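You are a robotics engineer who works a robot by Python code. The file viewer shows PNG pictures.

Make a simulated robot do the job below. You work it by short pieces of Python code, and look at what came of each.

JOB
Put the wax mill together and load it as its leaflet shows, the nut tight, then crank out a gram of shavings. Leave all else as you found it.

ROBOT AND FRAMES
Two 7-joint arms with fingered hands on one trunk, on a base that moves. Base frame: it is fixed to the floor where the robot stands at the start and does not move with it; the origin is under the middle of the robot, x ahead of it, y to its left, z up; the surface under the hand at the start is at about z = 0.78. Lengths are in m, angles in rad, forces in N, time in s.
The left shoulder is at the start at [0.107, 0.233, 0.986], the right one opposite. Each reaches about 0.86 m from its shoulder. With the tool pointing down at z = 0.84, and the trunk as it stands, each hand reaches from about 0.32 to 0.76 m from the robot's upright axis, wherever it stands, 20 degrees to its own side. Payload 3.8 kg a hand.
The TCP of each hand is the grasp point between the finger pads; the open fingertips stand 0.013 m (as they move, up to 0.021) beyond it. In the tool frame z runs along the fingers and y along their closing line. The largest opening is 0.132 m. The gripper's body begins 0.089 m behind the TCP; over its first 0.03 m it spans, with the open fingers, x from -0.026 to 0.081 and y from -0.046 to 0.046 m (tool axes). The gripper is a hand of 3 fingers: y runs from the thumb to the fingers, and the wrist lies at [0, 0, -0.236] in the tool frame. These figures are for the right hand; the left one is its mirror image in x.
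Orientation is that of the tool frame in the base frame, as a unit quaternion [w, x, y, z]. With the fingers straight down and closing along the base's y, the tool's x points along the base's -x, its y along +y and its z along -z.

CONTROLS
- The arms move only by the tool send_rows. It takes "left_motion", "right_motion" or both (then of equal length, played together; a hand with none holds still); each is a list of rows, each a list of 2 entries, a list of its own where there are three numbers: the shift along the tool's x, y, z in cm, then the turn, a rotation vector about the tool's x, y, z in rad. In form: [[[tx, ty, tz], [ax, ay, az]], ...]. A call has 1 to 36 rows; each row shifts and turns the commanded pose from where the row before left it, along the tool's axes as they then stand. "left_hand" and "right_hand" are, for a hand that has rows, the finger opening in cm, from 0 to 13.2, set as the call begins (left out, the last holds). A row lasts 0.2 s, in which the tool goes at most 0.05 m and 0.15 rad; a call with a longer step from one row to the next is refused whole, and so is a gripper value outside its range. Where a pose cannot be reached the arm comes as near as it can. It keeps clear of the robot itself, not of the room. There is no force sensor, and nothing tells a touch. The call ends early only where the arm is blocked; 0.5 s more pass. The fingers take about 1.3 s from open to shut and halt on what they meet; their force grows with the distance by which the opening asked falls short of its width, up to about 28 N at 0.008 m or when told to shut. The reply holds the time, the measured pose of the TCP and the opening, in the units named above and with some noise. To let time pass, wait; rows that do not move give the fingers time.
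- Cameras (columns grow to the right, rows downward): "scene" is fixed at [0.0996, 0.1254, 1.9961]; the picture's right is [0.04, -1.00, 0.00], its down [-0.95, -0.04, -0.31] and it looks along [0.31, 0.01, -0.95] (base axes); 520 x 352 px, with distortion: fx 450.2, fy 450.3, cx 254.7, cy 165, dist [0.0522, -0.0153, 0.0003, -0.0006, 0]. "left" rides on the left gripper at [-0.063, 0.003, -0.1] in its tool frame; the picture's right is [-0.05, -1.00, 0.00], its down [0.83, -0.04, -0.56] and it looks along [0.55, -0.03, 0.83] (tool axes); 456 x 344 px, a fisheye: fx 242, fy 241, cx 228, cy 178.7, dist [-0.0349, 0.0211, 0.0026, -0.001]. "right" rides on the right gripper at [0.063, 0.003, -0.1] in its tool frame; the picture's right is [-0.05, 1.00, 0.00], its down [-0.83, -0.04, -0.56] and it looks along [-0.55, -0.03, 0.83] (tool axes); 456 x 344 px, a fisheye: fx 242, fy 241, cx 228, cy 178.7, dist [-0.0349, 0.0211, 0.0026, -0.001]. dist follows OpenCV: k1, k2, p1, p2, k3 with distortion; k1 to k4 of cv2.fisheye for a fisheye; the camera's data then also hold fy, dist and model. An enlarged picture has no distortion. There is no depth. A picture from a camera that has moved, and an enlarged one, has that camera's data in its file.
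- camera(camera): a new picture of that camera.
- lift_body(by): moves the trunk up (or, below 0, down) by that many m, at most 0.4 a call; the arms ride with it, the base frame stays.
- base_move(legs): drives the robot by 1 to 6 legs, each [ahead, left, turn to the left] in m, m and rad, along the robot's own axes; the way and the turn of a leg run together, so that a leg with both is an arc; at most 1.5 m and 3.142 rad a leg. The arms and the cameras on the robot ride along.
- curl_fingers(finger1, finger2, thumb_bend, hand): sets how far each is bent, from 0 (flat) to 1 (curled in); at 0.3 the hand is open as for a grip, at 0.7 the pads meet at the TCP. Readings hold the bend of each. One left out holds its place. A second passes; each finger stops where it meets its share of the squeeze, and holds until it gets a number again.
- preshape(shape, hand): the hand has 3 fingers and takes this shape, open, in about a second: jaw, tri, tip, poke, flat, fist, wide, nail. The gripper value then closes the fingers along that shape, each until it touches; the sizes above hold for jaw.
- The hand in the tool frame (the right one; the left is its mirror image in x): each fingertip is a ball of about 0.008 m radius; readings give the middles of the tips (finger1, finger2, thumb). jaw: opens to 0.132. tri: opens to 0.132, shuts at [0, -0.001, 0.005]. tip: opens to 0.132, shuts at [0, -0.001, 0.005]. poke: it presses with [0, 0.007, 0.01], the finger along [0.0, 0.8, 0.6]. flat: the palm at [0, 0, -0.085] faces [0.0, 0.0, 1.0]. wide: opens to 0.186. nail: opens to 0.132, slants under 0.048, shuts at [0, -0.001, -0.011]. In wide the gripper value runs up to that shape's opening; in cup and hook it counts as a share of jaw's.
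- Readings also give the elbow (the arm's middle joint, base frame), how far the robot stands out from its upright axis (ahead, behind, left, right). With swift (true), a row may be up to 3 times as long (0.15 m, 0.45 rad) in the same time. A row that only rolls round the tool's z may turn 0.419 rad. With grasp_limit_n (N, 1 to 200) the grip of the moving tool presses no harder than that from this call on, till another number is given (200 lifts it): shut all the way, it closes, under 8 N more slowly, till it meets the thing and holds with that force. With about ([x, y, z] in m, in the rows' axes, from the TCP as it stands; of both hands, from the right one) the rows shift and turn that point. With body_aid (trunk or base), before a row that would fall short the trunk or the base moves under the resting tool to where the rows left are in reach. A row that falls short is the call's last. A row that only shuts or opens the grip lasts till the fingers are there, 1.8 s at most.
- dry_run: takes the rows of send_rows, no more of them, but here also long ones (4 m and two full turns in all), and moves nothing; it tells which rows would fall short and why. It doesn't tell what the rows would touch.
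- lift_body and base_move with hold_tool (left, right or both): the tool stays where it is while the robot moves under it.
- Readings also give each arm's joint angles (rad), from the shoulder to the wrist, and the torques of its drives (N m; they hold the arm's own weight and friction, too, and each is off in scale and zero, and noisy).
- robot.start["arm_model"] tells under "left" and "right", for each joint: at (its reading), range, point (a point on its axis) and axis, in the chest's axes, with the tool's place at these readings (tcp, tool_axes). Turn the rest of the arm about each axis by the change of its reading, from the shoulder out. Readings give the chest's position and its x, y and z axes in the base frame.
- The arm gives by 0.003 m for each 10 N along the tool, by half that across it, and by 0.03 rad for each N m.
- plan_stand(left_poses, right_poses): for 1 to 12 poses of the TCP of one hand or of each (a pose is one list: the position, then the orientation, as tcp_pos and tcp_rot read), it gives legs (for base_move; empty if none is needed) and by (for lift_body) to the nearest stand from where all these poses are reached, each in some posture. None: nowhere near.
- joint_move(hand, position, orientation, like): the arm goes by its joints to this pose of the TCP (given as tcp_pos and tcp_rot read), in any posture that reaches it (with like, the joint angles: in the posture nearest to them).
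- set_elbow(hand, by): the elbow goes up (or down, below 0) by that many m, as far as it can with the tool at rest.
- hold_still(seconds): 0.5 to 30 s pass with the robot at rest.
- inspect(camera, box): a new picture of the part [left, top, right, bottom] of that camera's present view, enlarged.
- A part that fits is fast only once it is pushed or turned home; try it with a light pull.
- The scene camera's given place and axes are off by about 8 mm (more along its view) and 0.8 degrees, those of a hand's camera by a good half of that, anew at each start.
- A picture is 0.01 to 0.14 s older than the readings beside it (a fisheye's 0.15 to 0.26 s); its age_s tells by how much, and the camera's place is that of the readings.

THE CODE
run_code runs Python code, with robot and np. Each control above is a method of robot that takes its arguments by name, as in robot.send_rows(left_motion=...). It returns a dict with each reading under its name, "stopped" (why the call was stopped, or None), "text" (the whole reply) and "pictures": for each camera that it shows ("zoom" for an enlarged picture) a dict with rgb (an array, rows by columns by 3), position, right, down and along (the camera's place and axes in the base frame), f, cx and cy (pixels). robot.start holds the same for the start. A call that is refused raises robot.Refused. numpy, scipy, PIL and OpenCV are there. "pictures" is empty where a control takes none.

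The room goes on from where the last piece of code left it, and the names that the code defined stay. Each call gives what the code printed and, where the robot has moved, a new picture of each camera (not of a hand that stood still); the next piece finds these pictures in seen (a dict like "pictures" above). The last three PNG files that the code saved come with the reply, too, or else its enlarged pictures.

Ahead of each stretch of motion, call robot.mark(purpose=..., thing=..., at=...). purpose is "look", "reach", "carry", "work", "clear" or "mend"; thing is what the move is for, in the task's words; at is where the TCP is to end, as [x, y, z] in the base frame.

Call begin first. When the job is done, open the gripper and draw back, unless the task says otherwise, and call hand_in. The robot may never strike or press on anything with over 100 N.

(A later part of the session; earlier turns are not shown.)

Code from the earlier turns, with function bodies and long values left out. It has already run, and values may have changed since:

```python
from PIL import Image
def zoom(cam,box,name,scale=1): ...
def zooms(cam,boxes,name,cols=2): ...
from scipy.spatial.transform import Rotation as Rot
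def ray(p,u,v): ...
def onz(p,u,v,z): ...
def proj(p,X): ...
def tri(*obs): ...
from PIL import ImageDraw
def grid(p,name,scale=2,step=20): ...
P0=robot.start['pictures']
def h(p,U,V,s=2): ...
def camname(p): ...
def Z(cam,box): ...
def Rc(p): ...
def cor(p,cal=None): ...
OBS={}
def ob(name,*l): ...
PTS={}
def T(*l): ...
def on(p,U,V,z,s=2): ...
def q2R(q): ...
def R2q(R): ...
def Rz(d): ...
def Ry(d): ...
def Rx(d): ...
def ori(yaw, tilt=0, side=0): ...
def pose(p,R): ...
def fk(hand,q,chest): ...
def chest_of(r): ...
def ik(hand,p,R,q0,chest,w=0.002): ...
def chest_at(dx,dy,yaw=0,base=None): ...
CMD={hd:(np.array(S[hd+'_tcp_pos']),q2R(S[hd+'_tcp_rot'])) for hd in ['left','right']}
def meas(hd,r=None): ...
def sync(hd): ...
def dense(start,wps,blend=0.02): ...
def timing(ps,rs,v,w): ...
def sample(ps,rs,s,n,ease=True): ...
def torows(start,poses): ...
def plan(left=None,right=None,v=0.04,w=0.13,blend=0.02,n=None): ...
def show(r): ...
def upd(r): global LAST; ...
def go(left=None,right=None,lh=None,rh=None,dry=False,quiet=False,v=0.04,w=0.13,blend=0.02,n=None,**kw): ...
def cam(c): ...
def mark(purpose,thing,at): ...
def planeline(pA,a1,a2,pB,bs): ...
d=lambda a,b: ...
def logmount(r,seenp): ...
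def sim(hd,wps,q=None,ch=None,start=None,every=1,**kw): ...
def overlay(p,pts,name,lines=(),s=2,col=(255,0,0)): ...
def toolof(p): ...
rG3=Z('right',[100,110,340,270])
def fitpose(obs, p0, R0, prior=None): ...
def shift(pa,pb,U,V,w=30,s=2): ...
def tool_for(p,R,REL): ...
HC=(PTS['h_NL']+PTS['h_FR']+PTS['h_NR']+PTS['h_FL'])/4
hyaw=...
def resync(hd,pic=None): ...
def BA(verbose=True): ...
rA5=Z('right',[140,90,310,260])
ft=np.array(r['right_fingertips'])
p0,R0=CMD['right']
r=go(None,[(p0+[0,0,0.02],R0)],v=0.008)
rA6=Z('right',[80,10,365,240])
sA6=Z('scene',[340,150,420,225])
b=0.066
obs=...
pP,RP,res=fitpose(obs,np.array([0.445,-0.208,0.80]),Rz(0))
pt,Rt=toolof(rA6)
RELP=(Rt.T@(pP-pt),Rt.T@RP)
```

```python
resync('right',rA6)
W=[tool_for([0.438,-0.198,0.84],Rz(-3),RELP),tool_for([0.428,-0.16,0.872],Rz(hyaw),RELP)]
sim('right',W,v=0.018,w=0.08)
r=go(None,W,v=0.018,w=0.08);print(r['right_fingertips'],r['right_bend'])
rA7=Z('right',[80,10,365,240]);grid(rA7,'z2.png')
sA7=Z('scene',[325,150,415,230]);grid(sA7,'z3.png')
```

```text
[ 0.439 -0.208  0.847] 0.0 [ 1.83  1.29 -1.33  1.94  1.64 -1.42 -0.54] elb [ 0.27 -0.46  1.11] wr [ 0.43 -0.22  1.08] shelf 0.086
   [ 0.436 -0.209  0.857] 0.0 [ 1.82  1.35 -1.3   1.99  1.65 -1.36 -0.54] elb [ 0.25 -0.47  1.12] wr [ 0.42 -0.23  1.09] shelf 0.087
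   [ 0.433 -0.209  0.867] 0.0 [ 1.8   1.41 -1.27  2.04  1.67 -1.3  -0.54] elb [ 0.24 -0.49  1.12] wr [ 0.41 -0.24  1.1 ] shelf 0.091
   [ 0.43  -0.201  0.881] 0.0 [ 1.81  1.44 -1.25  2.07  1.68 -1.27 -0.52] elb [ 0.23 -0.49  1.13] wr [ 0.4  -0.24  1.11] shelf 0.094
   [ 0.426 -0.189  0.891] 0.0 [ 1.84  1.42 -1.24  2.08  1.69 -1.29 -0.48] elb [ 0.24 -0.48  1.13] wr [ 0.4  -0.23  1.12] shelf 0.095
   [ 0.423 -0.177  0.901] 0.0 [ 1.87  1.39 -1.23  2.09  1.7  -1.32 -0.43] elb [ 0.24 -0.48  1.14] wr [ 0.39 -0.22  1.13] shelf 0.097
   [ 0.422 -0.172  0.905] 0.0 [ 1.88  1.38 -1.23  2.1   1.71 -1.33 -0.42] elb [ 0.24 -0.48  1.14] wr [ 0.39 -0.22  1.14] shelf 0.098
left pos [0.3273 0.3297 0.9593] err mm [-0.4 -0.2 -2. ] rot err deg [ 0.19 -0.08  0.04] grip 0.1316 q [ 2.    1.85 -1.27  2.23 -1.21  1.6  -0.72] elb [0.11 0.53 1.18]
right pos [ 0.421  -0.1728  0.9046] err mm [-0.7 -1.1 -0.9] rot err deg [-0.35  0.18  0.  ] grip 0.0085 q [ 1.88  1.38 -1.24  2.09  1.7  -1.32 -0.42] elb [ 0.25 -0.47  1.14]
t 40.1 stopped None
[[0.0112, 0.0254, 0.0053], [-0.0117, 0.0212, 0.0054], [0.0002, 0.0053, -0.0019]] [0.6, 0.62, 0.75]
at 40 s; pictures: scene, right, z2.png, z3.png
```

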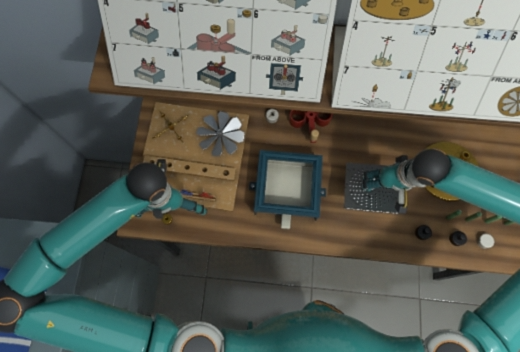

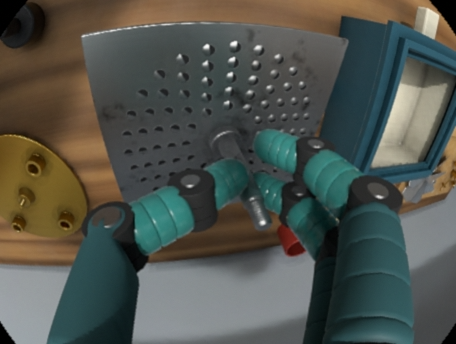

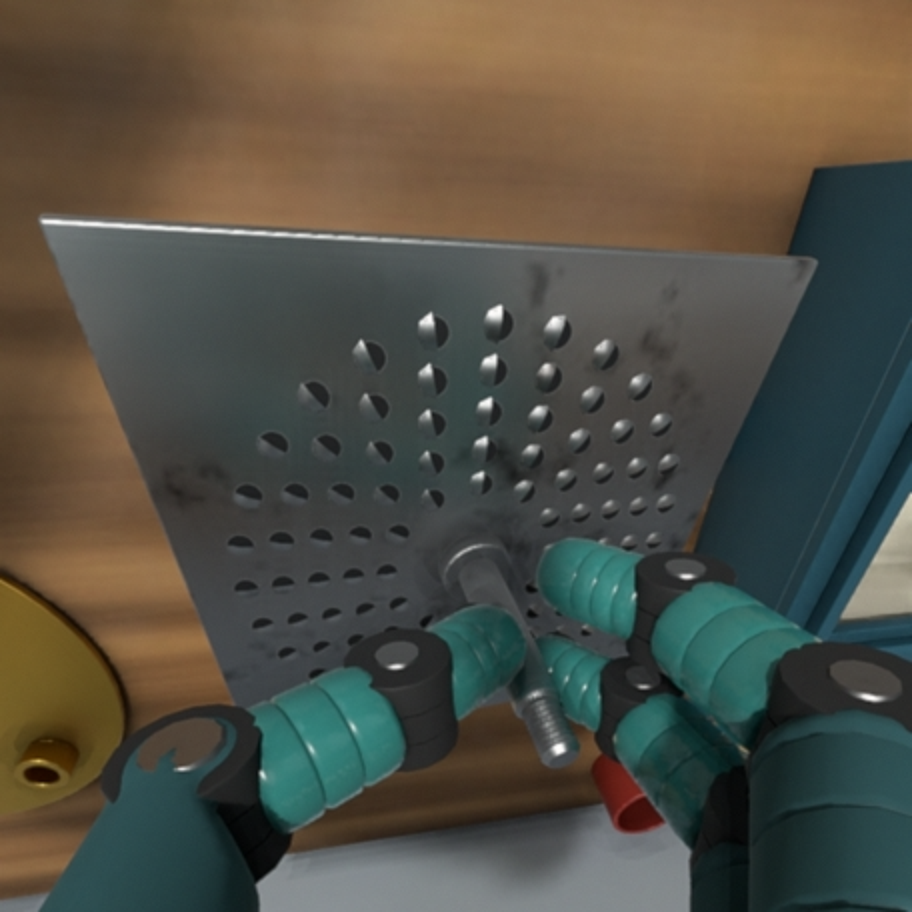

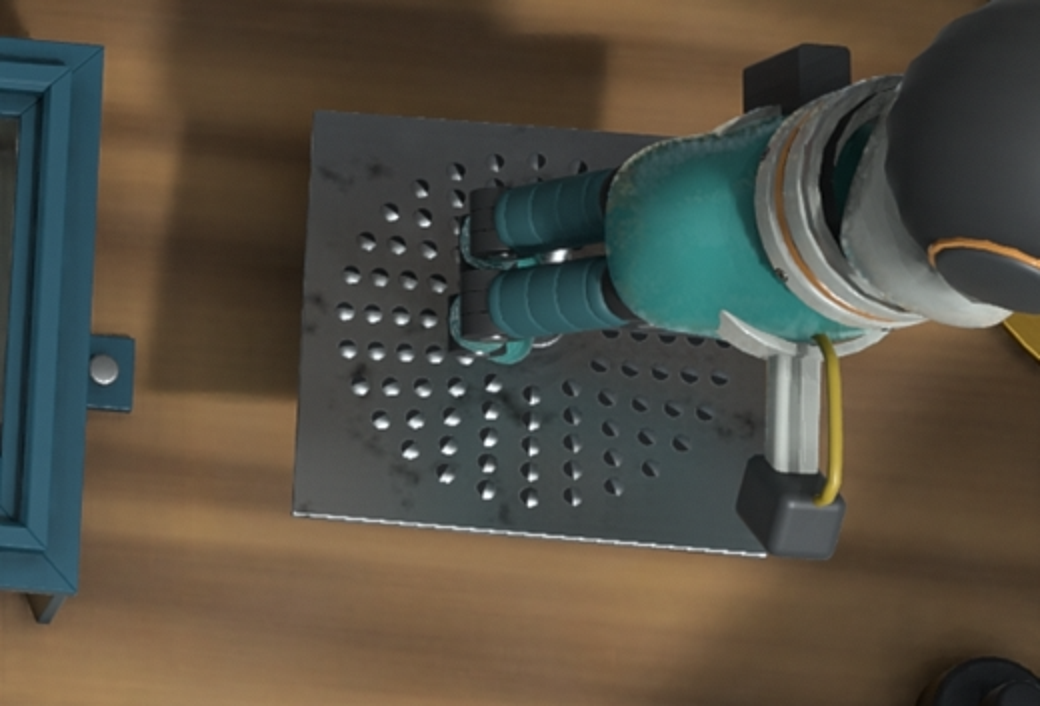

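```python
obs=[(rA7,41,217,[-b,-b,0],None),(rA7,817,261,[-b,b,0],None),(sA7,315,112,[b,b,0],None),(sA7,293,514,[-b,b,0],None),(sA7,760,553,[-b,-b,0],[-b,b,0]),(rA7,560,754,[0,0,0.0585],None),(rA7,477,572,[0,0,0.003],None),(sA7,660,135,[b,b,0],[b,-b,0]),(rA7,230,690,[b,-b,0],[-b,-b,0]),(rA7,700,520,[b,b,0],[-b,b,0])]
pP,RP,res=fitpose(obs,np.array([0.428,-0.16,0.872]),Rz(-3))
print(pP,Rot.from_matrix(RP).as_euler('ZYX',degrees=True),res)
print([ (pP+RP@[sx*b,sy*b,-0.002]) for sx in (1,-1) for sy in (1,-1)])
pt,Rt=toolof(rA7);RELP=(Rt.T@(pP-pt),Rt.T@RP);print(RELP[0],pt)
HC=(PTS['h_NL']+PTS['h_FR']+PTS['h_NR']+PTS['h_FL'])/4;print(HC)
```

```text
[ 0.423  -0.1629  0.8735] [-5.8707  8.628  -6.5343] [ 0.5 -0.4  0.2  0.2  0.4  0.3  0.6  0.5  0.1 -0.1 -0.  -0.  -0.7  0.2  0.2  0.3 -0.6 -0.1 -0.4 -0.  -0.1 -0.6]
[array([ 0.4932, -0.1044,  0.8542]), array([ 0.482 , -0.2351,  0.8691]), array([ 0.3634, -0.0911,  0.874 ]), array([ 0.3522, -0.2218,  0.8889])]
[0.0027 0.0037 0.0334] [ 0.4218 -0.1728  0.9058]
[0.4344 0.0477 0.8494]
at 40 s; pictures: none, as the robot has not moved
```

```python
resync('right',rA7)
W=[tool_for([0.428,-0.125,0.885],Rz(hyaw)@Ry(3)@Rx(-2),RELP),tool_for([HC[0],HC[1]-0.03,0.883],Rz(hyaw),RELP),tool_for([HC[0],HC[1],0.876],Rz(hyaw),RELP)]
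sim('right',W,v=0.025,w=0.08,every=2)
r=go(None,W,v=0.025,w=0.08);print(r['right_fingertips'],r['right_bend'])
rA8=Z('right',[50,0,390,260]);grid(rA8,'z2.png')
sA8=Z('scene',[243,140,338,225]);grid(sA8,'z3.png')
lA8=Z('left',[360,0,456,150]);grid(lA8,'z1.png')
```

```text
[ 0.422 -0.162  0.909] 0.0 [ 1.89  1.38 -1.23  2.11  1.69 -1.3  -0.4 ] elb [ 0.25 -0.47  1.14] wr [ 0.39 -0.21  1.14] shelf 0.103
   [ 0.425 -0.115  0.916] 0.0 [ 1.91  1.29 -1.22  2.15  1.59 -1.25 -0.28] elb [ 0.27 -0.46  1.14] wr [ 0.37 -0.18  1.14] shelf 0.12
   [ 0.426 -0.066  0.915] 0.0 [ 1.95  1.15 -1.24  2.12  1.52 -1.26 -0.16] elb [ 0.3  -0.42  1.13] wr [ 0.37 -0.13  1.14] shelf 0.125
   [ 0.428 -0.017  0.914] 0.0 [ 1.99  1.   -1.26  2.07  1.46 -1.27 -0.06] elb [ 0.32 -0.38  1.13] wr [ 0.37 -0.08  1.13] shelf 0.131
   [0.428 0.025 0.909] 0.0 [ 2.01  0.87 -1.28  2.    1.41 -1.28  0.01] elb [ 0.34 -0.34  1.12] wr [ 0.37 -0.04  1.13] shelf 0.135
   [0.428 0.035 0.907] 0.0 [ 2.02  0.84 -1.28  1.98  1.41 -1.28  0.02] elb [ 0.34 -0.33  1.12] wr [ 0.37 -0.03  1.12] shelf 0.136
left pos [0.3273 0.3296 0.9593] err mm [-0.4 -0.3 -2. ] rot err deg [ 0.19 -0.08  0.04] grip 0.1316 q [ 2.    1.85 -1.27  2.23 -1.21  1.59 -0.72] elb [0.11 0.53 1.18]
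right pos [0.4288 0.0367 0.9057] err mm [ 0.3  2.2 -0.8] rot err deg [ 0.1  -0.16 -0.2 ] grip 0.0084 q [ 2.01  0.84 -1.29  1.98  1.4  -1.27  0.03] elb [ 0.34 -0.33  1.12]
t 42.5 stopped None
[[0.0112, 0.0254, 0.0053], [-0.0117, 0.0212, 0.0054], [-0.0004, 0.0065, -0.0017]] [0.6, 0.62, 0.75]
at 43 s; pictures: scene, right, z2.png, z3.png, z1.png
```

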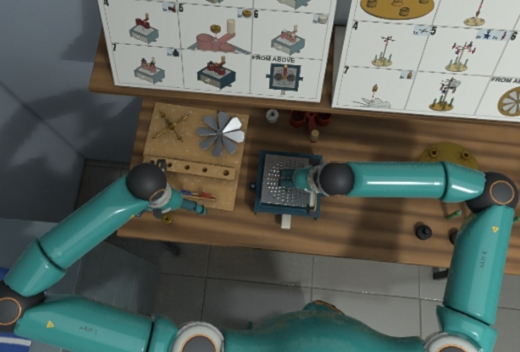

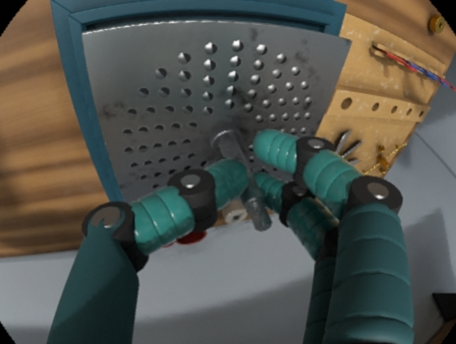

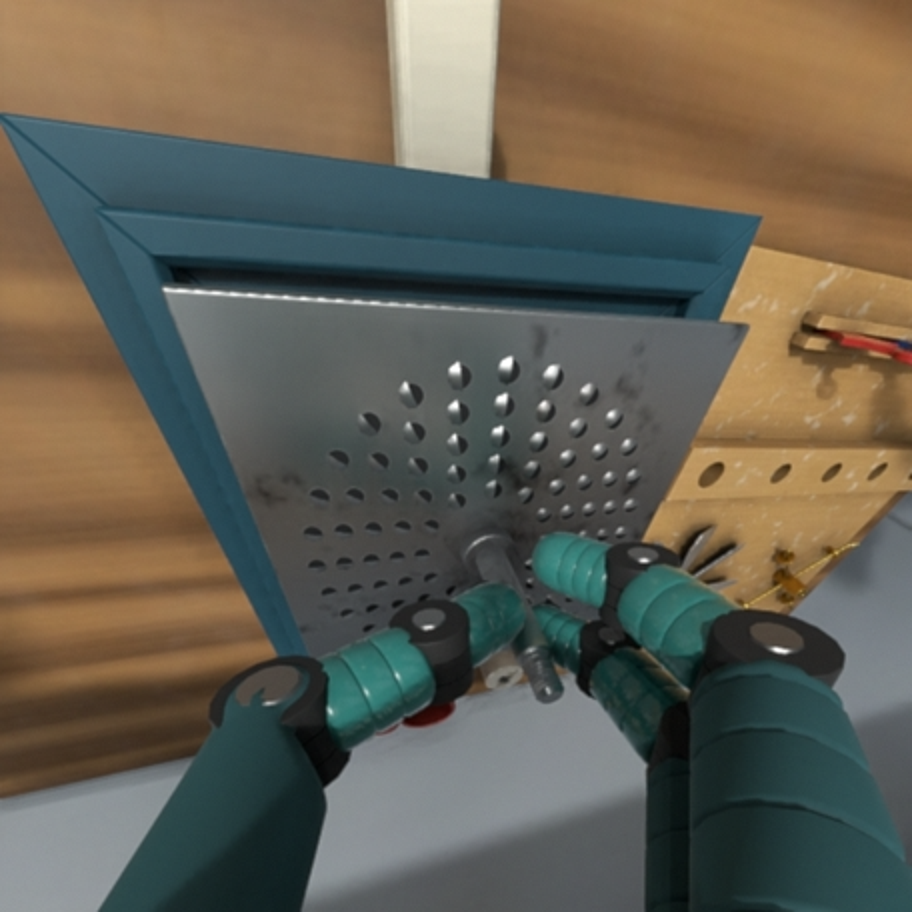

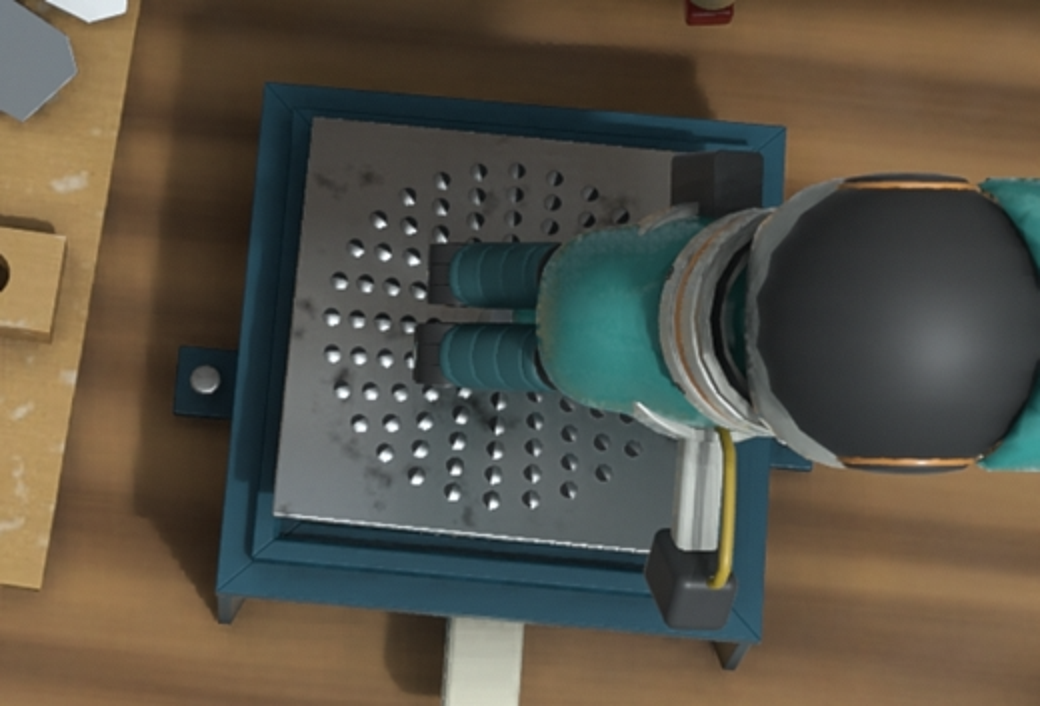

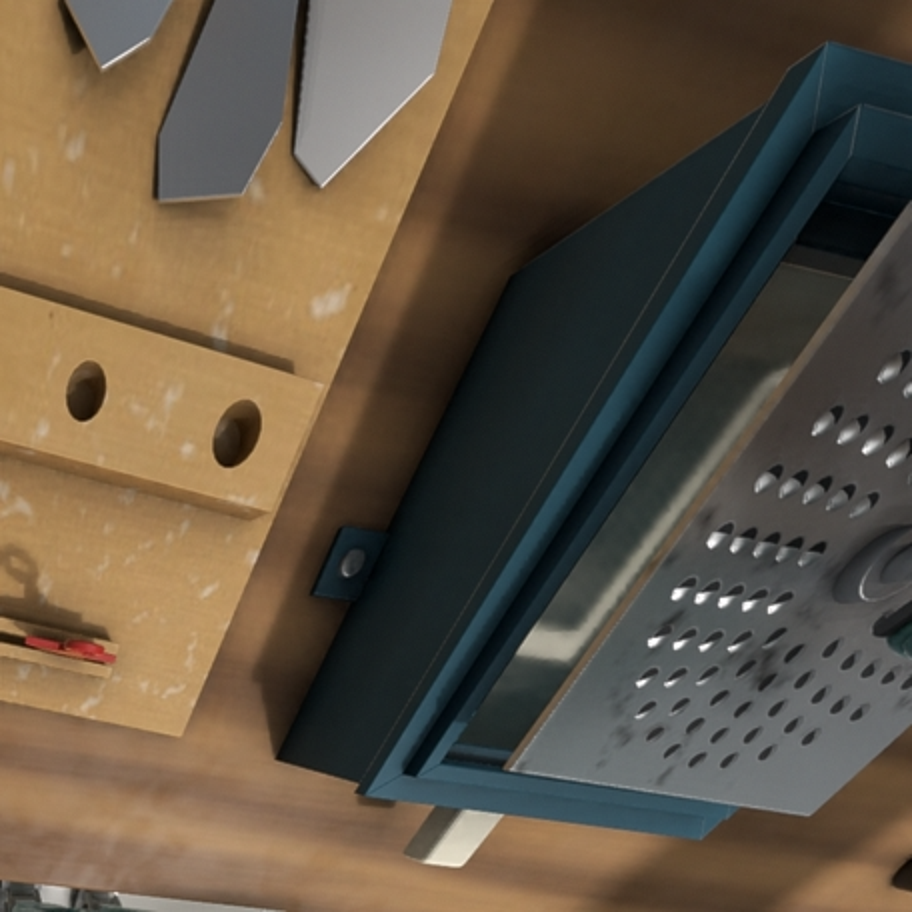

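```python
ob('h_NR',(rA8,3,117));ob('h_NL',(rA8,760,218),(lA8,372,798));ob('rim_NL',(rA8,718,264),(lA8,421,777));ob('h_FL',(lA8,828,41));ob('rim_FL',(lA8,861,105));ob('h_screwL',(lA8,352,563));ob('h_footL',(lA8,277,759));ob('h_NR',(lA8,703,838))
ob('p8_NL',(rA8,748,325),(sA8,274,515),(lA8,512,770));ob('p8_NR',(rA8,163,288),(lA8,809,814))
BA(False)
HC=(PTS['h_NL']+PTS['h_FR']+PTS['h_NR']+PTS['h_FL'])/4;print(HC)
hyaw=np.mean([np.degrees(np.arctan2(*(PTS[b_]-PTS[a_])[[1,0]]))-o for a_,b_,o in [('h_NR','h_FR',0),('h_NL','h_FL',0),('h_NR','h_NL',90),('h_FR','h_FL',90)]]);print(hyaw)
ex=Rz(hyaw)[:,0];ey=Rz(hyaw)[:,1]
obs=[(rA8,163,288,[-b,-b,0],None),(rA8,748,325,[-b,b,0],None),(sA8,313,117,[b,b,0],None),(sA8,274,515,[-b,b,0],None),(sA8,640,551,[-b,-b,0],[-b,b,0]),(rA8,549,692,[0,0,0.0585],None),(sA8,660,149,[b,b,0],[b,-b,0]),(lA8,512,770,[-b,b,0],None),(lA8,809,814,[-b,-b,0],None),(rA8,300,635,[b,-b,0],[-b,-b,0]),(lA8,905,225,[b,b,0],[-b,b,0])]
pP,RP,res=fitpose(obs,np.array([0.434,0.048,0.876]),Rz(-3))
print(pP,Rot.from_matrix(RP).as_euler('ZYX',degrees=True),res)
print([ (pP+RP@[sx*b,sy*b,-0.002]) for sx in (1,-1) for sy in (1,-1)])
pt,Rt=toolof(rA8);RELP=(Rt.T@(pP-pt),Rt.T@RP);print(RELP[0],pt)
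for nm,U,V,z in [('rim outer',100,208,.857),('rim inner',153,256,.857),('rim inner2',178,268,.854),('rim inner NL',697,291,.857)]:
    X=on(rA8,U,V,z)-HC;print(nm,X@ex,X@ey)
```

```text
{'scene': array([ 0.0101, -0.0015, -0.0019,  0.0026, -0.0079,  0.0073]), 'left': array([ 0.0038, -0.0004,  0.0004, -0.002 ,  0.0054, -0.0002]), 'right': array([ 0.0042, -0.0015,  0.0079,  0.0035,  0.011 , -0.0029])} 120.55134723230177
[0.4344 0.0475 0.8493]
-3.481217732191955
[0.4331 0.0487 0.8788] [-3.7137  1.6716  0.8647] [-0.4 -1.5  0.3 -1.1  1.5  1.3  0.3 -1.2  0.1 -0.3 -1.1 -0.1 -0.3  0.8  0.1  1.7 -0.   0.1  1.1 -1.3  0.7  0.6 -1.3 -0.   1. ]
[array([0.5032, 0.1103, 0.8759]), array([ 0.4946, -0.0214,  0.8739]), array([0.3715, 0.1188, 0.8797]), array([ 0.3629, -0.0129,  0.8778])]
[0.0043 0.0046 0.0312] [0.4294 0.0352 0.9074]
rim outer -0.07473216547853412 -0.07392218047933428
rim inner -0.06843461911368341 -0.0684812502058424
rim inner2 -0.06636263191185399 -0.06554219310138568
rim inner NL -0.06887634154420899 0.06588180573160583
at 43 s; pictures: none, as the robot has not moved
```

```python
f_=0.085;zr=0.0075
oH=[(rA8,3,117,[-f_,-f_,0],None),(rA8,760,218,[-f_,f_,0],None),(rA8,100,208,[-.0745,-.0745,zr],None),(rA8,718,264,[-.0745,.0745,zr],None)]
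for U,V in [(3,117),(760,218)]: X=on(rA8,U,V,0.8493)-HC;print('flange',X@ex,X@ey)
for U,V in [(163,288),(748,325)]:
    for z in [0.878,0.880,0.882]:
        X=on(rA8,U,V,z)-HC;print('plate',z,round(X@ex,4),round(X@ey,4))
for U,V in [(218,591),(761,641),(266,84),(786,127)]: X=on(sA8,U,V,0.8493)-HC;print('s flange',round(X@ex,4),round(X@ey,4))
for U,V,z in [(274,515,.881),(313,117,.8775)]: X=on(sA8,U,V,z)-HC;print('s plate',round(X@ex,4),round(X@ey,4))
print(tri(*[(cor(p),u,v) for p,u,v in OBS['p8_NL']]),tri(*[(cor(p),u,v) for p,u,v in OBS['p8_NR']]),PTS['p8_NL'],PTS['p8_NR'])
print(Rz(hyaw).T@(PTS['p8_NL']-HC),Rz(hyaw).T@(PTS['p8_NR']-HC))
```

```text
flange -0.08436734747638214 -0.08459068536618523
flange -0.08475242952699774 0.08463269374675693
plate 0.878 -0.0671 -0.0635
plate 0.88 -0.0675 -0.0629
plate 0.882 -0.0678 -0.0624
plate 0.878 -0.0655 0.0685
plate 0.88 -0.0658 0.0664
plate 0.882 -0.0662 0.0643
s flange -0.0848 0.0843
s flange -0.0849 -0.0853
s flange 0.0847 0.0848
s flange 0.0853 -0.0849
s plate -0.0666 0.0685
s plate 0.0646 0.068
(array([0.372 , 0.1181, 0.8817]), [0.0016, 0.0019, 0.0014]) (array([ 0.3627, -0.0105,  0.8827]), [0.0002, 0.0002]) [0.3723 0.1183 0.8804] [ 0.363  -0.0113  0.8795]
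[-0.0664  0.0669  0.0311] [-0.0677 -0.063   0.0302]
at 43 s; pictures: none, as the robot has not moved
```

```python
def movepart(hd,c,dp,dR):
    p,R=CMD[hd];c=np.array(c);return (c+dR@(p-c)+dp,dR@R)
cP=HC+ex*-0.001+ey*0.002;cP[2]=0.880
dR=Rz(hyaw)@(Rz(-3.9)@Ry(1.5)@Rx(0.6)).T
d=ex*0.001-ey*0.002
W=[movepart('right',cP,d+[0,0,-0.012],dR),movepart('right',cP,d+[0,0,-0.0285],dR)]
r=go(None,W,v=0.007,blend=0.004);print(r['right_fingertips'])
rA9=Z('right',[50,0,390,260]);grid(rA9,'z2.png')
sA9=Z('scene',[243,140,338,225]);grid(sA9,'z3.png')
```

```text
left pos [0.3282 0.3305 0.9597] err mm [ 0.5  0.6 -1.6] rot err deg [ 0.19 -0.08  0.04] grip 0.1316 q [ 2.    1.85 -1.27  2.23 -1.21  1.59 -0.72] elb [0.11 0.54 1.18]
right pos [0.4302 0.0346 0.8811] err mm [1.4 1.8 3. ] rot err deg [ 0.44 -0.67 -0.14] grip 0.0078 q [ 1.97  0.83 -1.32  2.01  1.3  -1.25  0.05] elb [ 0.34 -0.33  1.11]
t 43.9 stopped None
[[0.0112, 0.0254, 0.0053], [-0.0117, 0.0212, 0.0054], [-0.0002, 0.0061, -0.0034]]
at 44 s; pictures: scene, right, z2.png, z3.png
```

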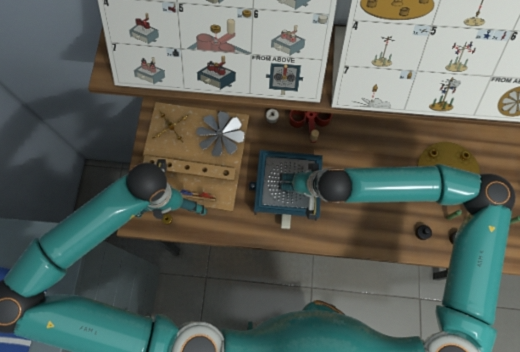

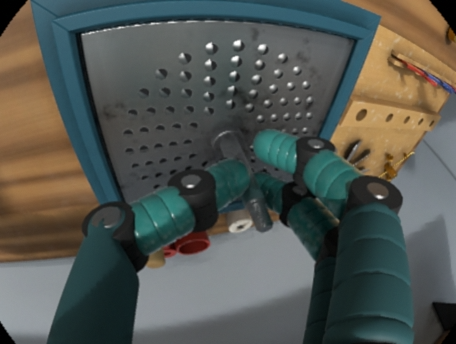

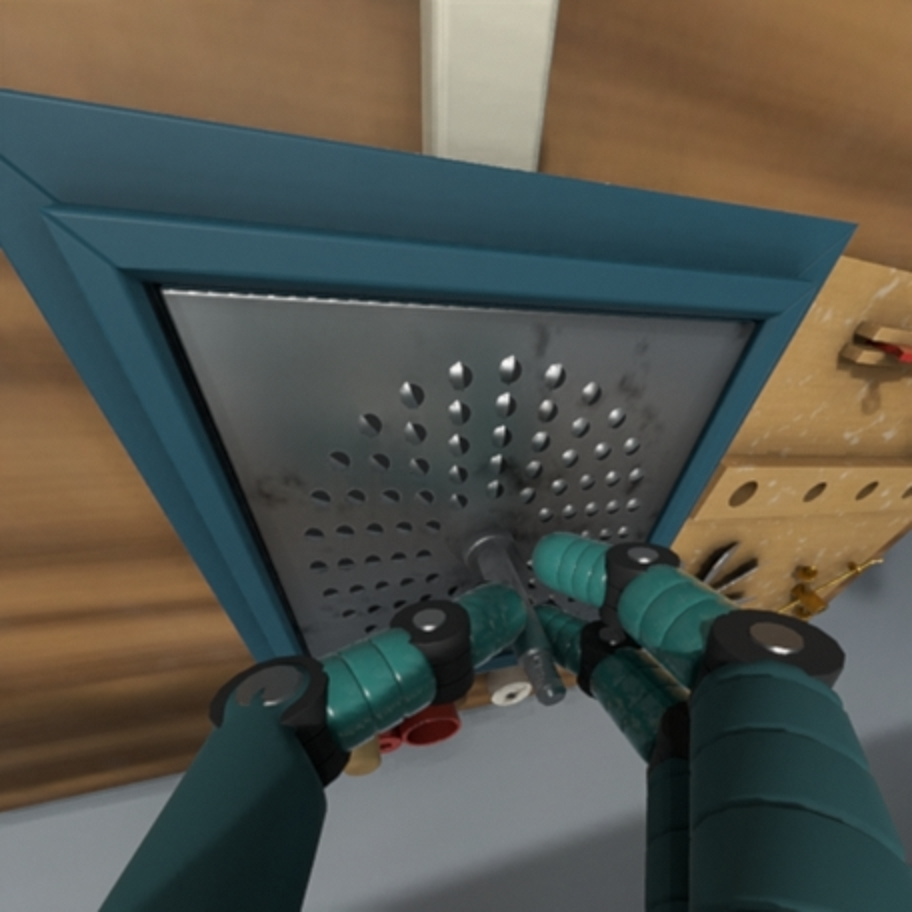

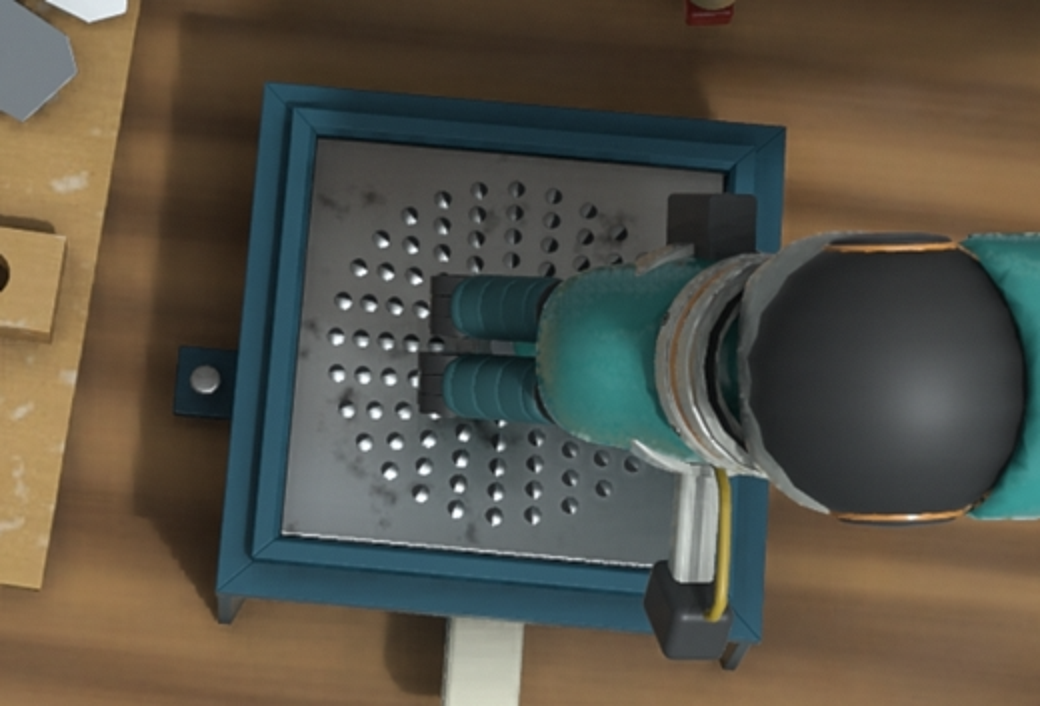

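```python
def intool(p,u,v,x):
    c=cor(p);o,d=ray(c,u,v);pt,Rt=toolof(p);o=Rt.T@(o-pt);d=Rt.T@d;return o+d*(x-o[0])/d[0]
for nm,u,v,x in [('thumb distal',368,186,-0.011),('thumb mid',376,231,-0.012),('f distal',62,153,-0.023),('f mid',38,197,-0.024)]: print(nm,intool(P0['left'],u,v,x))
pr=dict(P0['right']);
for nm,U,V,x in [('thumb distal 2cm',216,408,0.011),('f distal 2cm',742,287,0.023)]: print(nm,intool(rG3,*h(rG3,U,V)[1:],x))
p0,R0=CMD['right']
mark('clear','grater plate',[0.385,-0.125,0.915])
r=go(None,[(p0+[0,0,0.002],R0)],rh=6.0,n=2,quiet=True)
W=[(p0+[-0.005,-0.008,0.055],R0),([0.405,-0.04,0.945],ori(30,25)),([0.385,-0.125,0.915],ori(70,35))]
sim('right',W,every=2)
r=go(None,W,blend=0.015)
rB=Z('right',[140,130,330,300]);grid(rB,'z1.png')
sB=Z('scene',[243,100,338,235]);grid(sB,'z2.png')
```

```text
thumb distal [-0.011  -0.0664 -0.0231]
thumb mid [-0.012  -0.0542 -0.0518]
f distal [-0.023   0.0644 -0.0265]
f mid [-0.024   0.0544 -0.0559]
thumb distal 2cm [ 0.011  -0.026  -0.0175]
f distal 2cm [ 0.023   0.0326 -0.0169]
   [0.427 0.03  0.899] 0.0 [ 2.    0.85 -1.3   2.01  1.36 -1.28  0.03] elb [ 0.34 -0.33  1.12] wr [ 0.36 -0.04  1.12] shelf 0.144
   [0.417 0.002 0.937] 0.0 [ 2.07  0.94 -1.26  2.09  1.44 -1.33 -0.13] elb [ 0.33 -0.36  1.15] wr [ 0.34 -0.06  1.15] shelf 0.155
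   [ 0.408 -0.031  0.943] 0.0 [ 2.08  1.03 -1.27  2.2   1.42 -1.35 -0.35] elb [ 0.31 -0.38  1.16] wr [ 0.32 -0.08  1.16] shelf 0.173
   [ 0.4   -0.062  0.937] 0.0 [ 2.    1.21 -1.25  2.31  1.42 -1.22 -0.65] elb [ 0.28 -0.43  1.15] wr [ 0.32 -0.14  1.15] shelf 0.176
   [ 0.393 -0.093  0.926] 0.0 [ 1.88  1.4  -1.23  2.34  1.51 -1.01 -1.07] elb [ 0.24 -0.48  1.14] wr [ 0.32 -0.19  1.13] shelf 0.168
   [ 0.386 -0.119  0.917] 0.0 [ 1.78  1.54 -1.21  2.32  1.69 -0.87 -1.53] elb [ 0.2  -0.51  1.14] wr [ 0.34 -0.24  1.11] shelf 0.157
   [ 0.385 -0.125  0.915] 0.0 [ 1.75  1.57 -1.21  2.31  1.75 -0.85 -1.65] elb [ 0.19 -0.51  1.14] wr [ 0.34 -0.25  1.11] shelf 0.154
left pos [0.3284 0.3308 0.9594] err mm [ 0.7  0.9 -1.9] rot err deg [ 0.19 -0.08  0.04] grip 0.1316 q [ 2.01  1.86 -1.26  2.23 -1.2   1.61 -0.72] elb [0.11 0.53 1.18]
right pos [ 0.3828 -0.123   0.9113] err mm [-2.2  2.  -3.7] rot err deg [ 0.5  -0.68 -0.33] grip 0.0604 q [ 1.78  1.58 -1.23  2.33  1.73 -0.83 -1.63] elb [ 0.19 -0.51  1.13]
t 49.2 stopped None
at 49 s; pictures: scene, right, z1.png, z2.png
```

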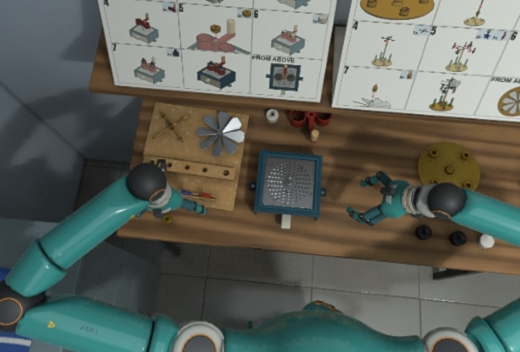

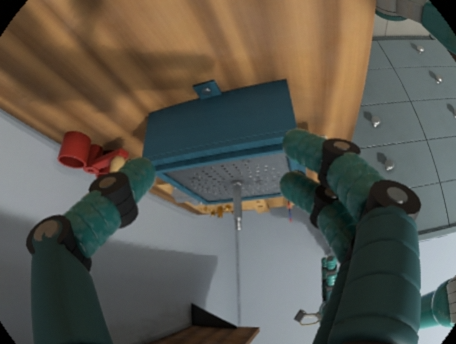

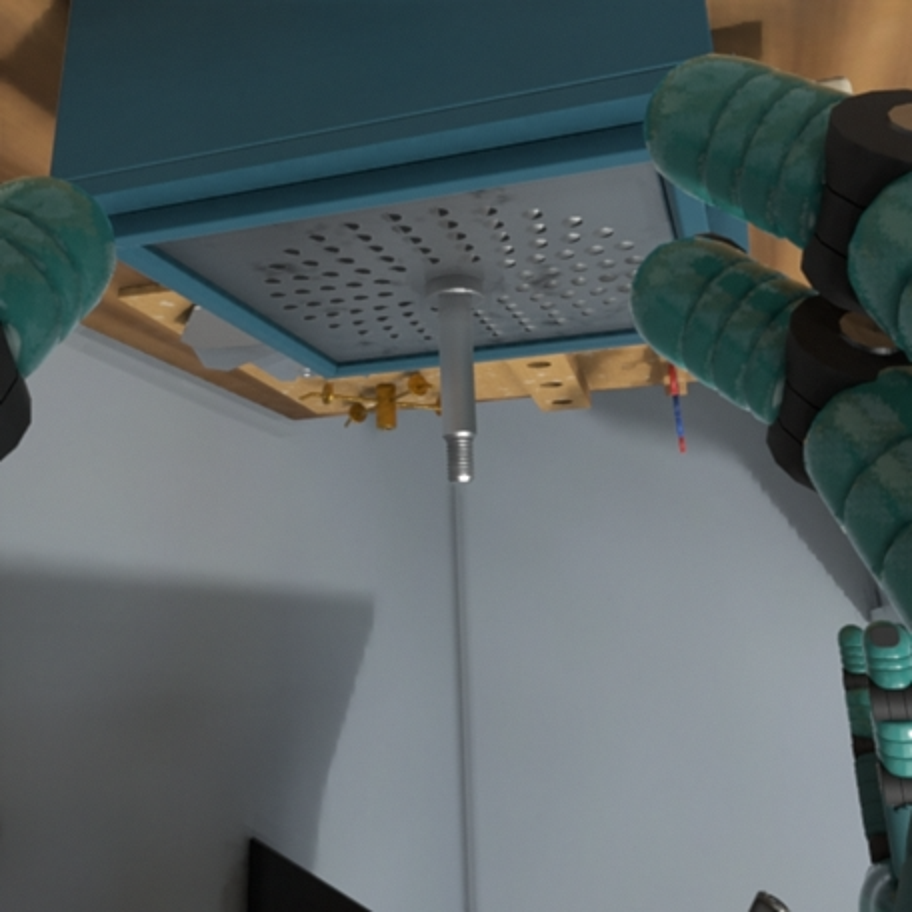

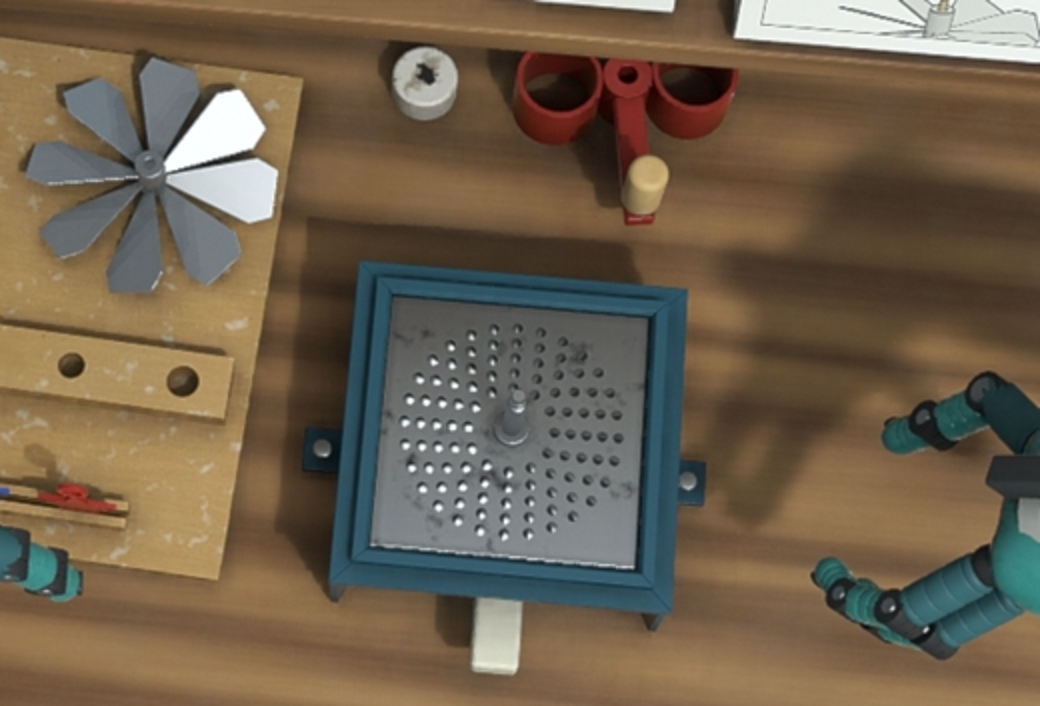

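```python
ob('shaft',(rB,460,481),(sB,519,396));ob('collar',(rB,455,294),(sB,513,427))
for n in ['shaft','collar']: print(n,tri(*[(cor(p),u,v) for p,u,v in OBS[n]]))
print(PTS['hub'],PTS['cupL'],PTS['cupR'],PTS['knob'])
ryaw=4.6
Rr=ori(ryaw,30);hub=PTS['hub'].copy()
gr=np.array([hub[0],hub[1],0.8107])+0.006*Rz(ryaw)[:,0]-0.005*Rr[:,2]
resync('left')
pre=gr+[-0.008,0,0.034]
W=[([0.45,0.21,0.945],ori(2,24)),([0.56,0.075,0.905],ori(ryaw,36)),(pre+[-0.02,0.005,0.022],Rr),(pre,Rr)]
sim('left',W)
r=go(W,None,dry=True)
```

```text
shaft (array([0.4343, 0.0481, 0.9122]), [0.0005, 0.0005])
collar (array([0.4341, 0.0477, 0.8568]), [0.0012, 0.0012])
[ 0.6475 -0.0152  0.8215] [0.644  0.022  0.8212] [ 0.6496 -0.0521  0.8212] [ 0.5732 -0.0215  0.8621]
   [0.342 0.316 0.96 ] 0.0 [ 2.02  1.81 -1.25  2.23 -1.24  1.58 -0.67] elb [0.12 0.53 1.17] wr [0.33 0.32 1.2 ] shelf 0.19
   [0.37  0.289 0.956] 0.0 [ 2.02  1.73 -1.25  2.24 -1.34  1.52 -0.56] elb [0.15 0.52 1.17] wr [0.34 0.29 1.19] shelf 0.183
   [0.397 0.262 0.952] 0.0 [ 2.02  1.63 -1.25  2.25 -1.45  1.48 -0.45] elb [0.18 0.51 1.17] wr [0.34 0.26 1.18] shelf 0.175
   [0.425 0.235 0.948] 0.0 [ 2.02  1.54 -1.26  2.24 -1.58  1.45 -0.35] elb [0.21 0.5  1.17] wr [0.35 0.23 1.17] shelf 0.168
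   [0.451 0.208 0.944] 0.0 [ 2.02  1.43 -1.28  2.22 -1.71  1.43 -0.25] elb [0.23 0.48 1.16] wr [0.36 0.2  1.16] shelf 0.158
   [0.476 0.179 0.936] 0.0 [ 2.02  1.31 -1.31  2.16 -1.81  1.44 -0.18] elb [0.26 0.45 1.15] wr [0.37 0.17 1.15] shelf 0.143
   [0.499 0.149 0.927] 0.0 [ 2.02  1.2  -1.33  2.09 -1.9   1.44 -0.12] elb [0.29 0.43 1.14] wr [0.38 0.14 1.13] shelf 0.128
   [0.523 0.12  0.918] 0.0 [ 2.02  1.08 -1.36  2.01 -1.98  1.44 -0.08] elb [0.31 0.4  1.14] wr [0.4  0.11 1.12] shelf 0.114
   [0.547 0.091 0.91 ] 0.0 [ 2.03  0.97 -1.39  1.91 -2.06  1.43 -0.05] elb [0.33 0.37 1.13] wr [0.41 0.08 1.1 ] shelf 0.103
   [0.57  0.062 0.9  ] 0.0 [ 2.03  0.86 -1.4   1.77 -2.08  1.41 -0.06] elb [0.34 0.33 1.12] wr [0.43 0.05 1.09] shelf 0.089
   [0.592 0.032 0.888] 0.0 [ 2.03  0.74 -1.4   1.59 -2.05  1.39 -0.12] elb [0.35 0.3  1.11] wr [0.46 0.02 1.09] shelf 0.073
   [0.614 0.003 0.876] 0.0 [ 2.03  0.61 -1.4   1.38 -2.02  1.36 -0.21] elb [0.36 0.26 1.1 ] wr [ 0.49 -0.01  1.08] shelf 0.07
   [ 0.633 -0.012  0.86 ] 0.0 [ 2.02  0.53 -1.41  1.22 -2.01  1.31 -0.28] elb [0.36 0.23 1.09] wr [ 0.51 -0.02  1.06] shelf 0.083
   [ 0.643 -0.015  0.849] 0.0 [ 2.01  0.49 -1.41  1.14 -2.02  1.28 -0.31] elb [0.36 0.22 1.08] wr [ 0.53 -0.02  1.05] shelf 0.094
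14 rows every row is in reach
left fingertips at the last pose, as now bent (base frame): [[0.649, 0.061, 0.849], [0.628, 0.06, 0.837], [0.65, -0.088, 0.844]]
at 49 s; pictures: scene
```

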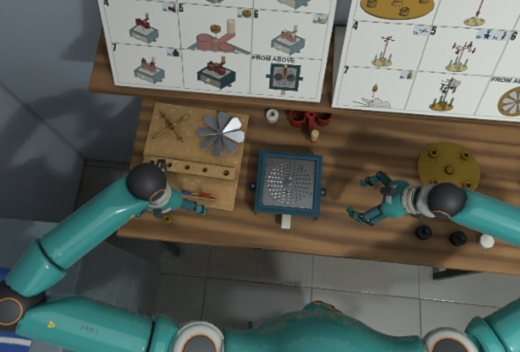

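```python
mark('reach','rotor',gr)
r=go(W,None)
lB=Z('left',[60,40,400,300]);grid(lB,'z1.png')
sB2=Z('scene',[258,100,338,150]);grid(sB2,'z2.png')
rB2=Z('right',[40,110,160,210]);grid(rB2,'z3.png')
```

```text
left pos [ 0.6399 -0.0134  0.8464] err mm [-3.   1.5 -2.6] rot err deg [ 0.17 -0.04  0.07] grip 0.1316 q [ 2.    0.49 -1.4   1.15 -2.03  1.29 -0.31] elb [0.36 0.23 1.08]
right pos [ 0.3827 -0.123   0.9114] err mm [-2.3  2.  -3.6] rot err deg [ 0.5  -0.68 -0.33] grip 0.0604 q [ 1.78  1.58 -1.23  2.33  1.73 -0.83 -1.63] elb [ 0.19 -0.51  1.13]
t 52.5 stopped None
at 52 s; pictures: scene, left, z1.png, z2.png, z3.png
```

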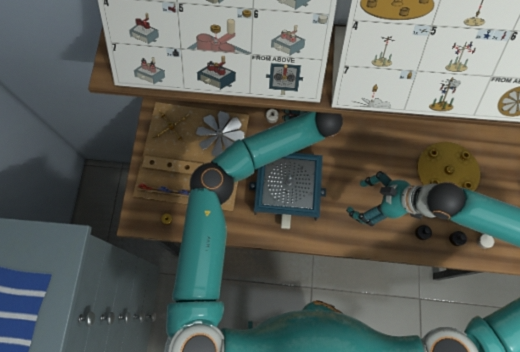

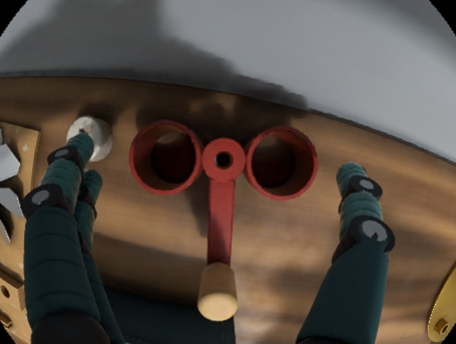

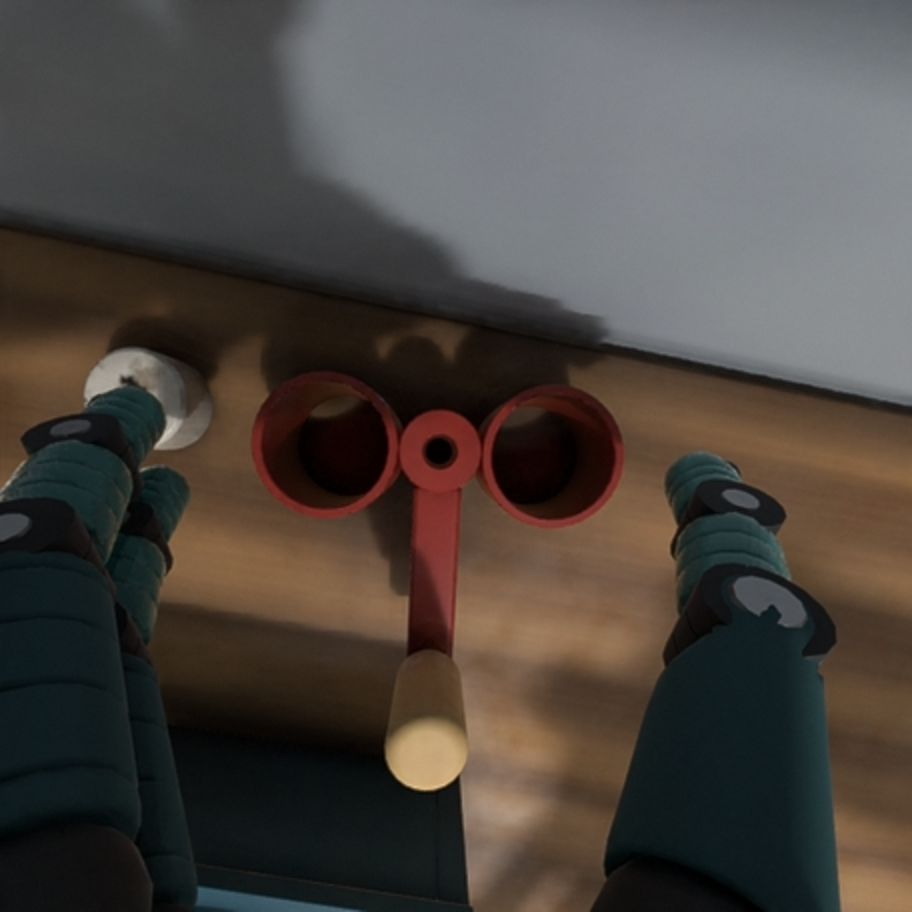

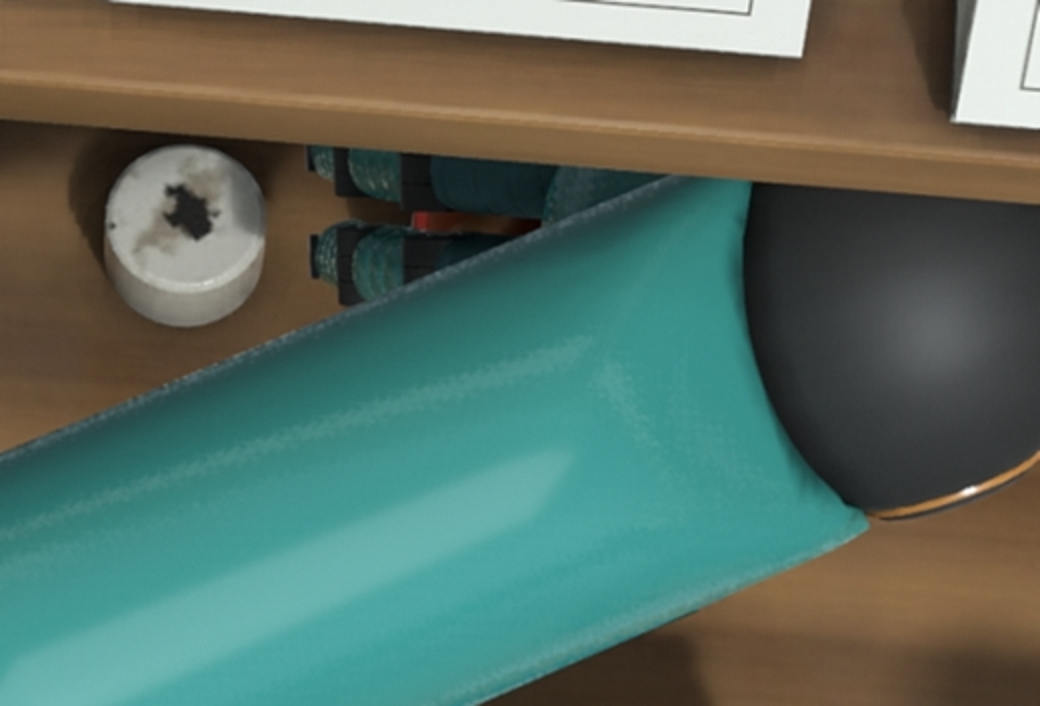

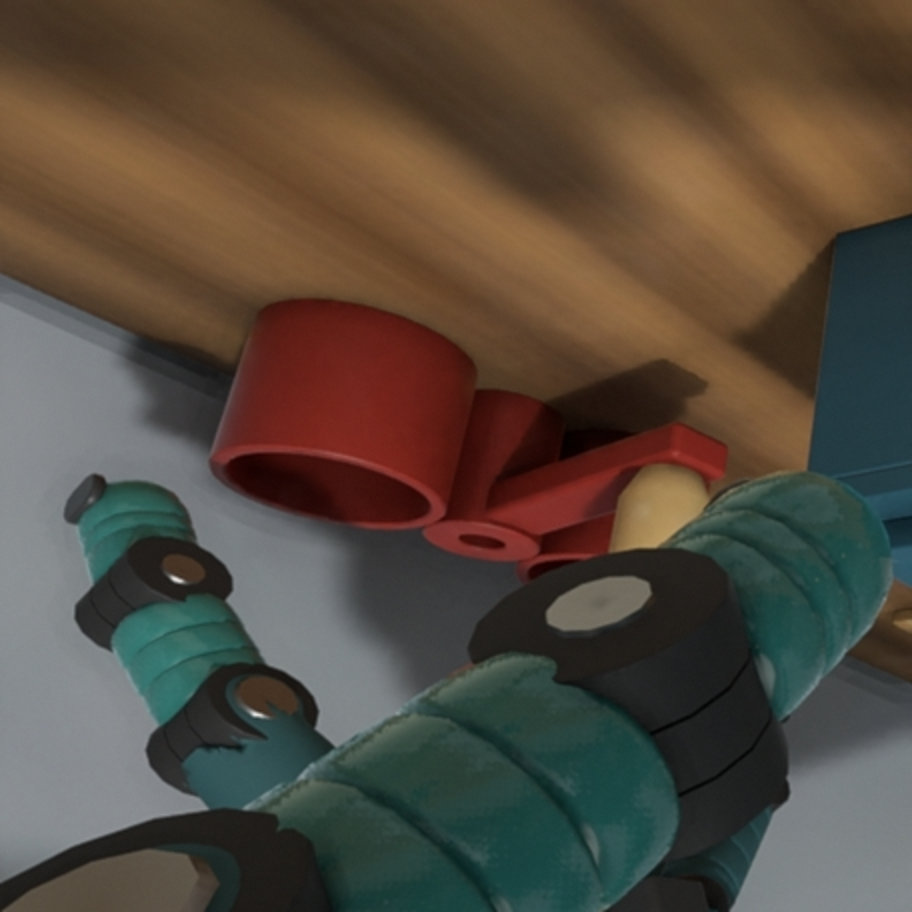

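```python
ob('hub',(lB,440,451),(rB2,482,541));ob('cupL',(lB,326,444));ob('cupR',(lB,553,456));ob('knob',(lB,426,750))
lT1=Z('left',[40,120,120,200]);lT2=Z('left',[315,140,395,220])
BA(False)
pt,Rt=toolof(lB)
tips=[pt+Rt@np.array(t) for t in [[-0.012,0.074,0.005],[0.012,0.074,0.005],[0,-0.075,0.004]]]
def ballover(p,cs,name,rad=0.008):
    im=Image.fromarray(p['rgb'].astype(np.uint8)).resize((p['rgb'].shape[1]*2,p['rgb'].shape[0]*2),Image.BICUBIC);dr=ImageDraw.Draw(im);c=cor(p)
    for X in cs:
        d=X-c['position'];d/=np.linalg.norm(d);e1=np.cross(d,[0.3,0.5,0.8]);e1/=np.linalg.norm(e1);e2=np.cross(d,e1)
        th=np.linspace(0,2*np.pi,50);uv=(proj(c,X+rad*(np.outer(np.cos(th),e1)+np.outer(np.sin(th),e2)))+.5)*2-.5
        dr.line([tuple(a_) for a_ in uv],fill=(255,0,0))
    im.save(name)
ballover(lT1,tips,'z1.png');ballover(lT2,tips,'z2.png')
for n,U,V,z in [('hub',440,451,.8215),('cupL',326,444,.8215),('cupR',553,456,.8215),('knob',426,750,.862)]: print(n,on(lB,U,V,z),PTS[n])
print(pt,CMD['left'][0])
```

```text
{'scene': array([ 0.0083, -0.002 , -0.0032,  0.0022, -0.0065,  0.008 ]), 'left': array([ 0.0035, -0.0002, -0.0005, -0.0034,  0.004 , -0.0002]), 'right': array([ 0.0041, -0.0013,  0.0075,  0.0051,  0.0099, -0.0023])} 131.0975830658212
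hub [ 0.6474 -0.0164  0.8215] [ 0.6474 -0.0159  0.8212]
cupL [0.645  0.0197 0.8215] [0.6446 0.0209 0.8205]
cupR [ 0.6504 -0.0527  0.8215] [ 0.6502 -0.0526  0.8205]
knob [ 0.5753 -0.0217  0.862 ] [ 0.5739 -0.0216  0.8611]
[ 0.6414 -0.0149  0.8469] [ 0.6429 -0.0149  0.849 ]
at 52 s; pictures: z1.png, z2.png
```

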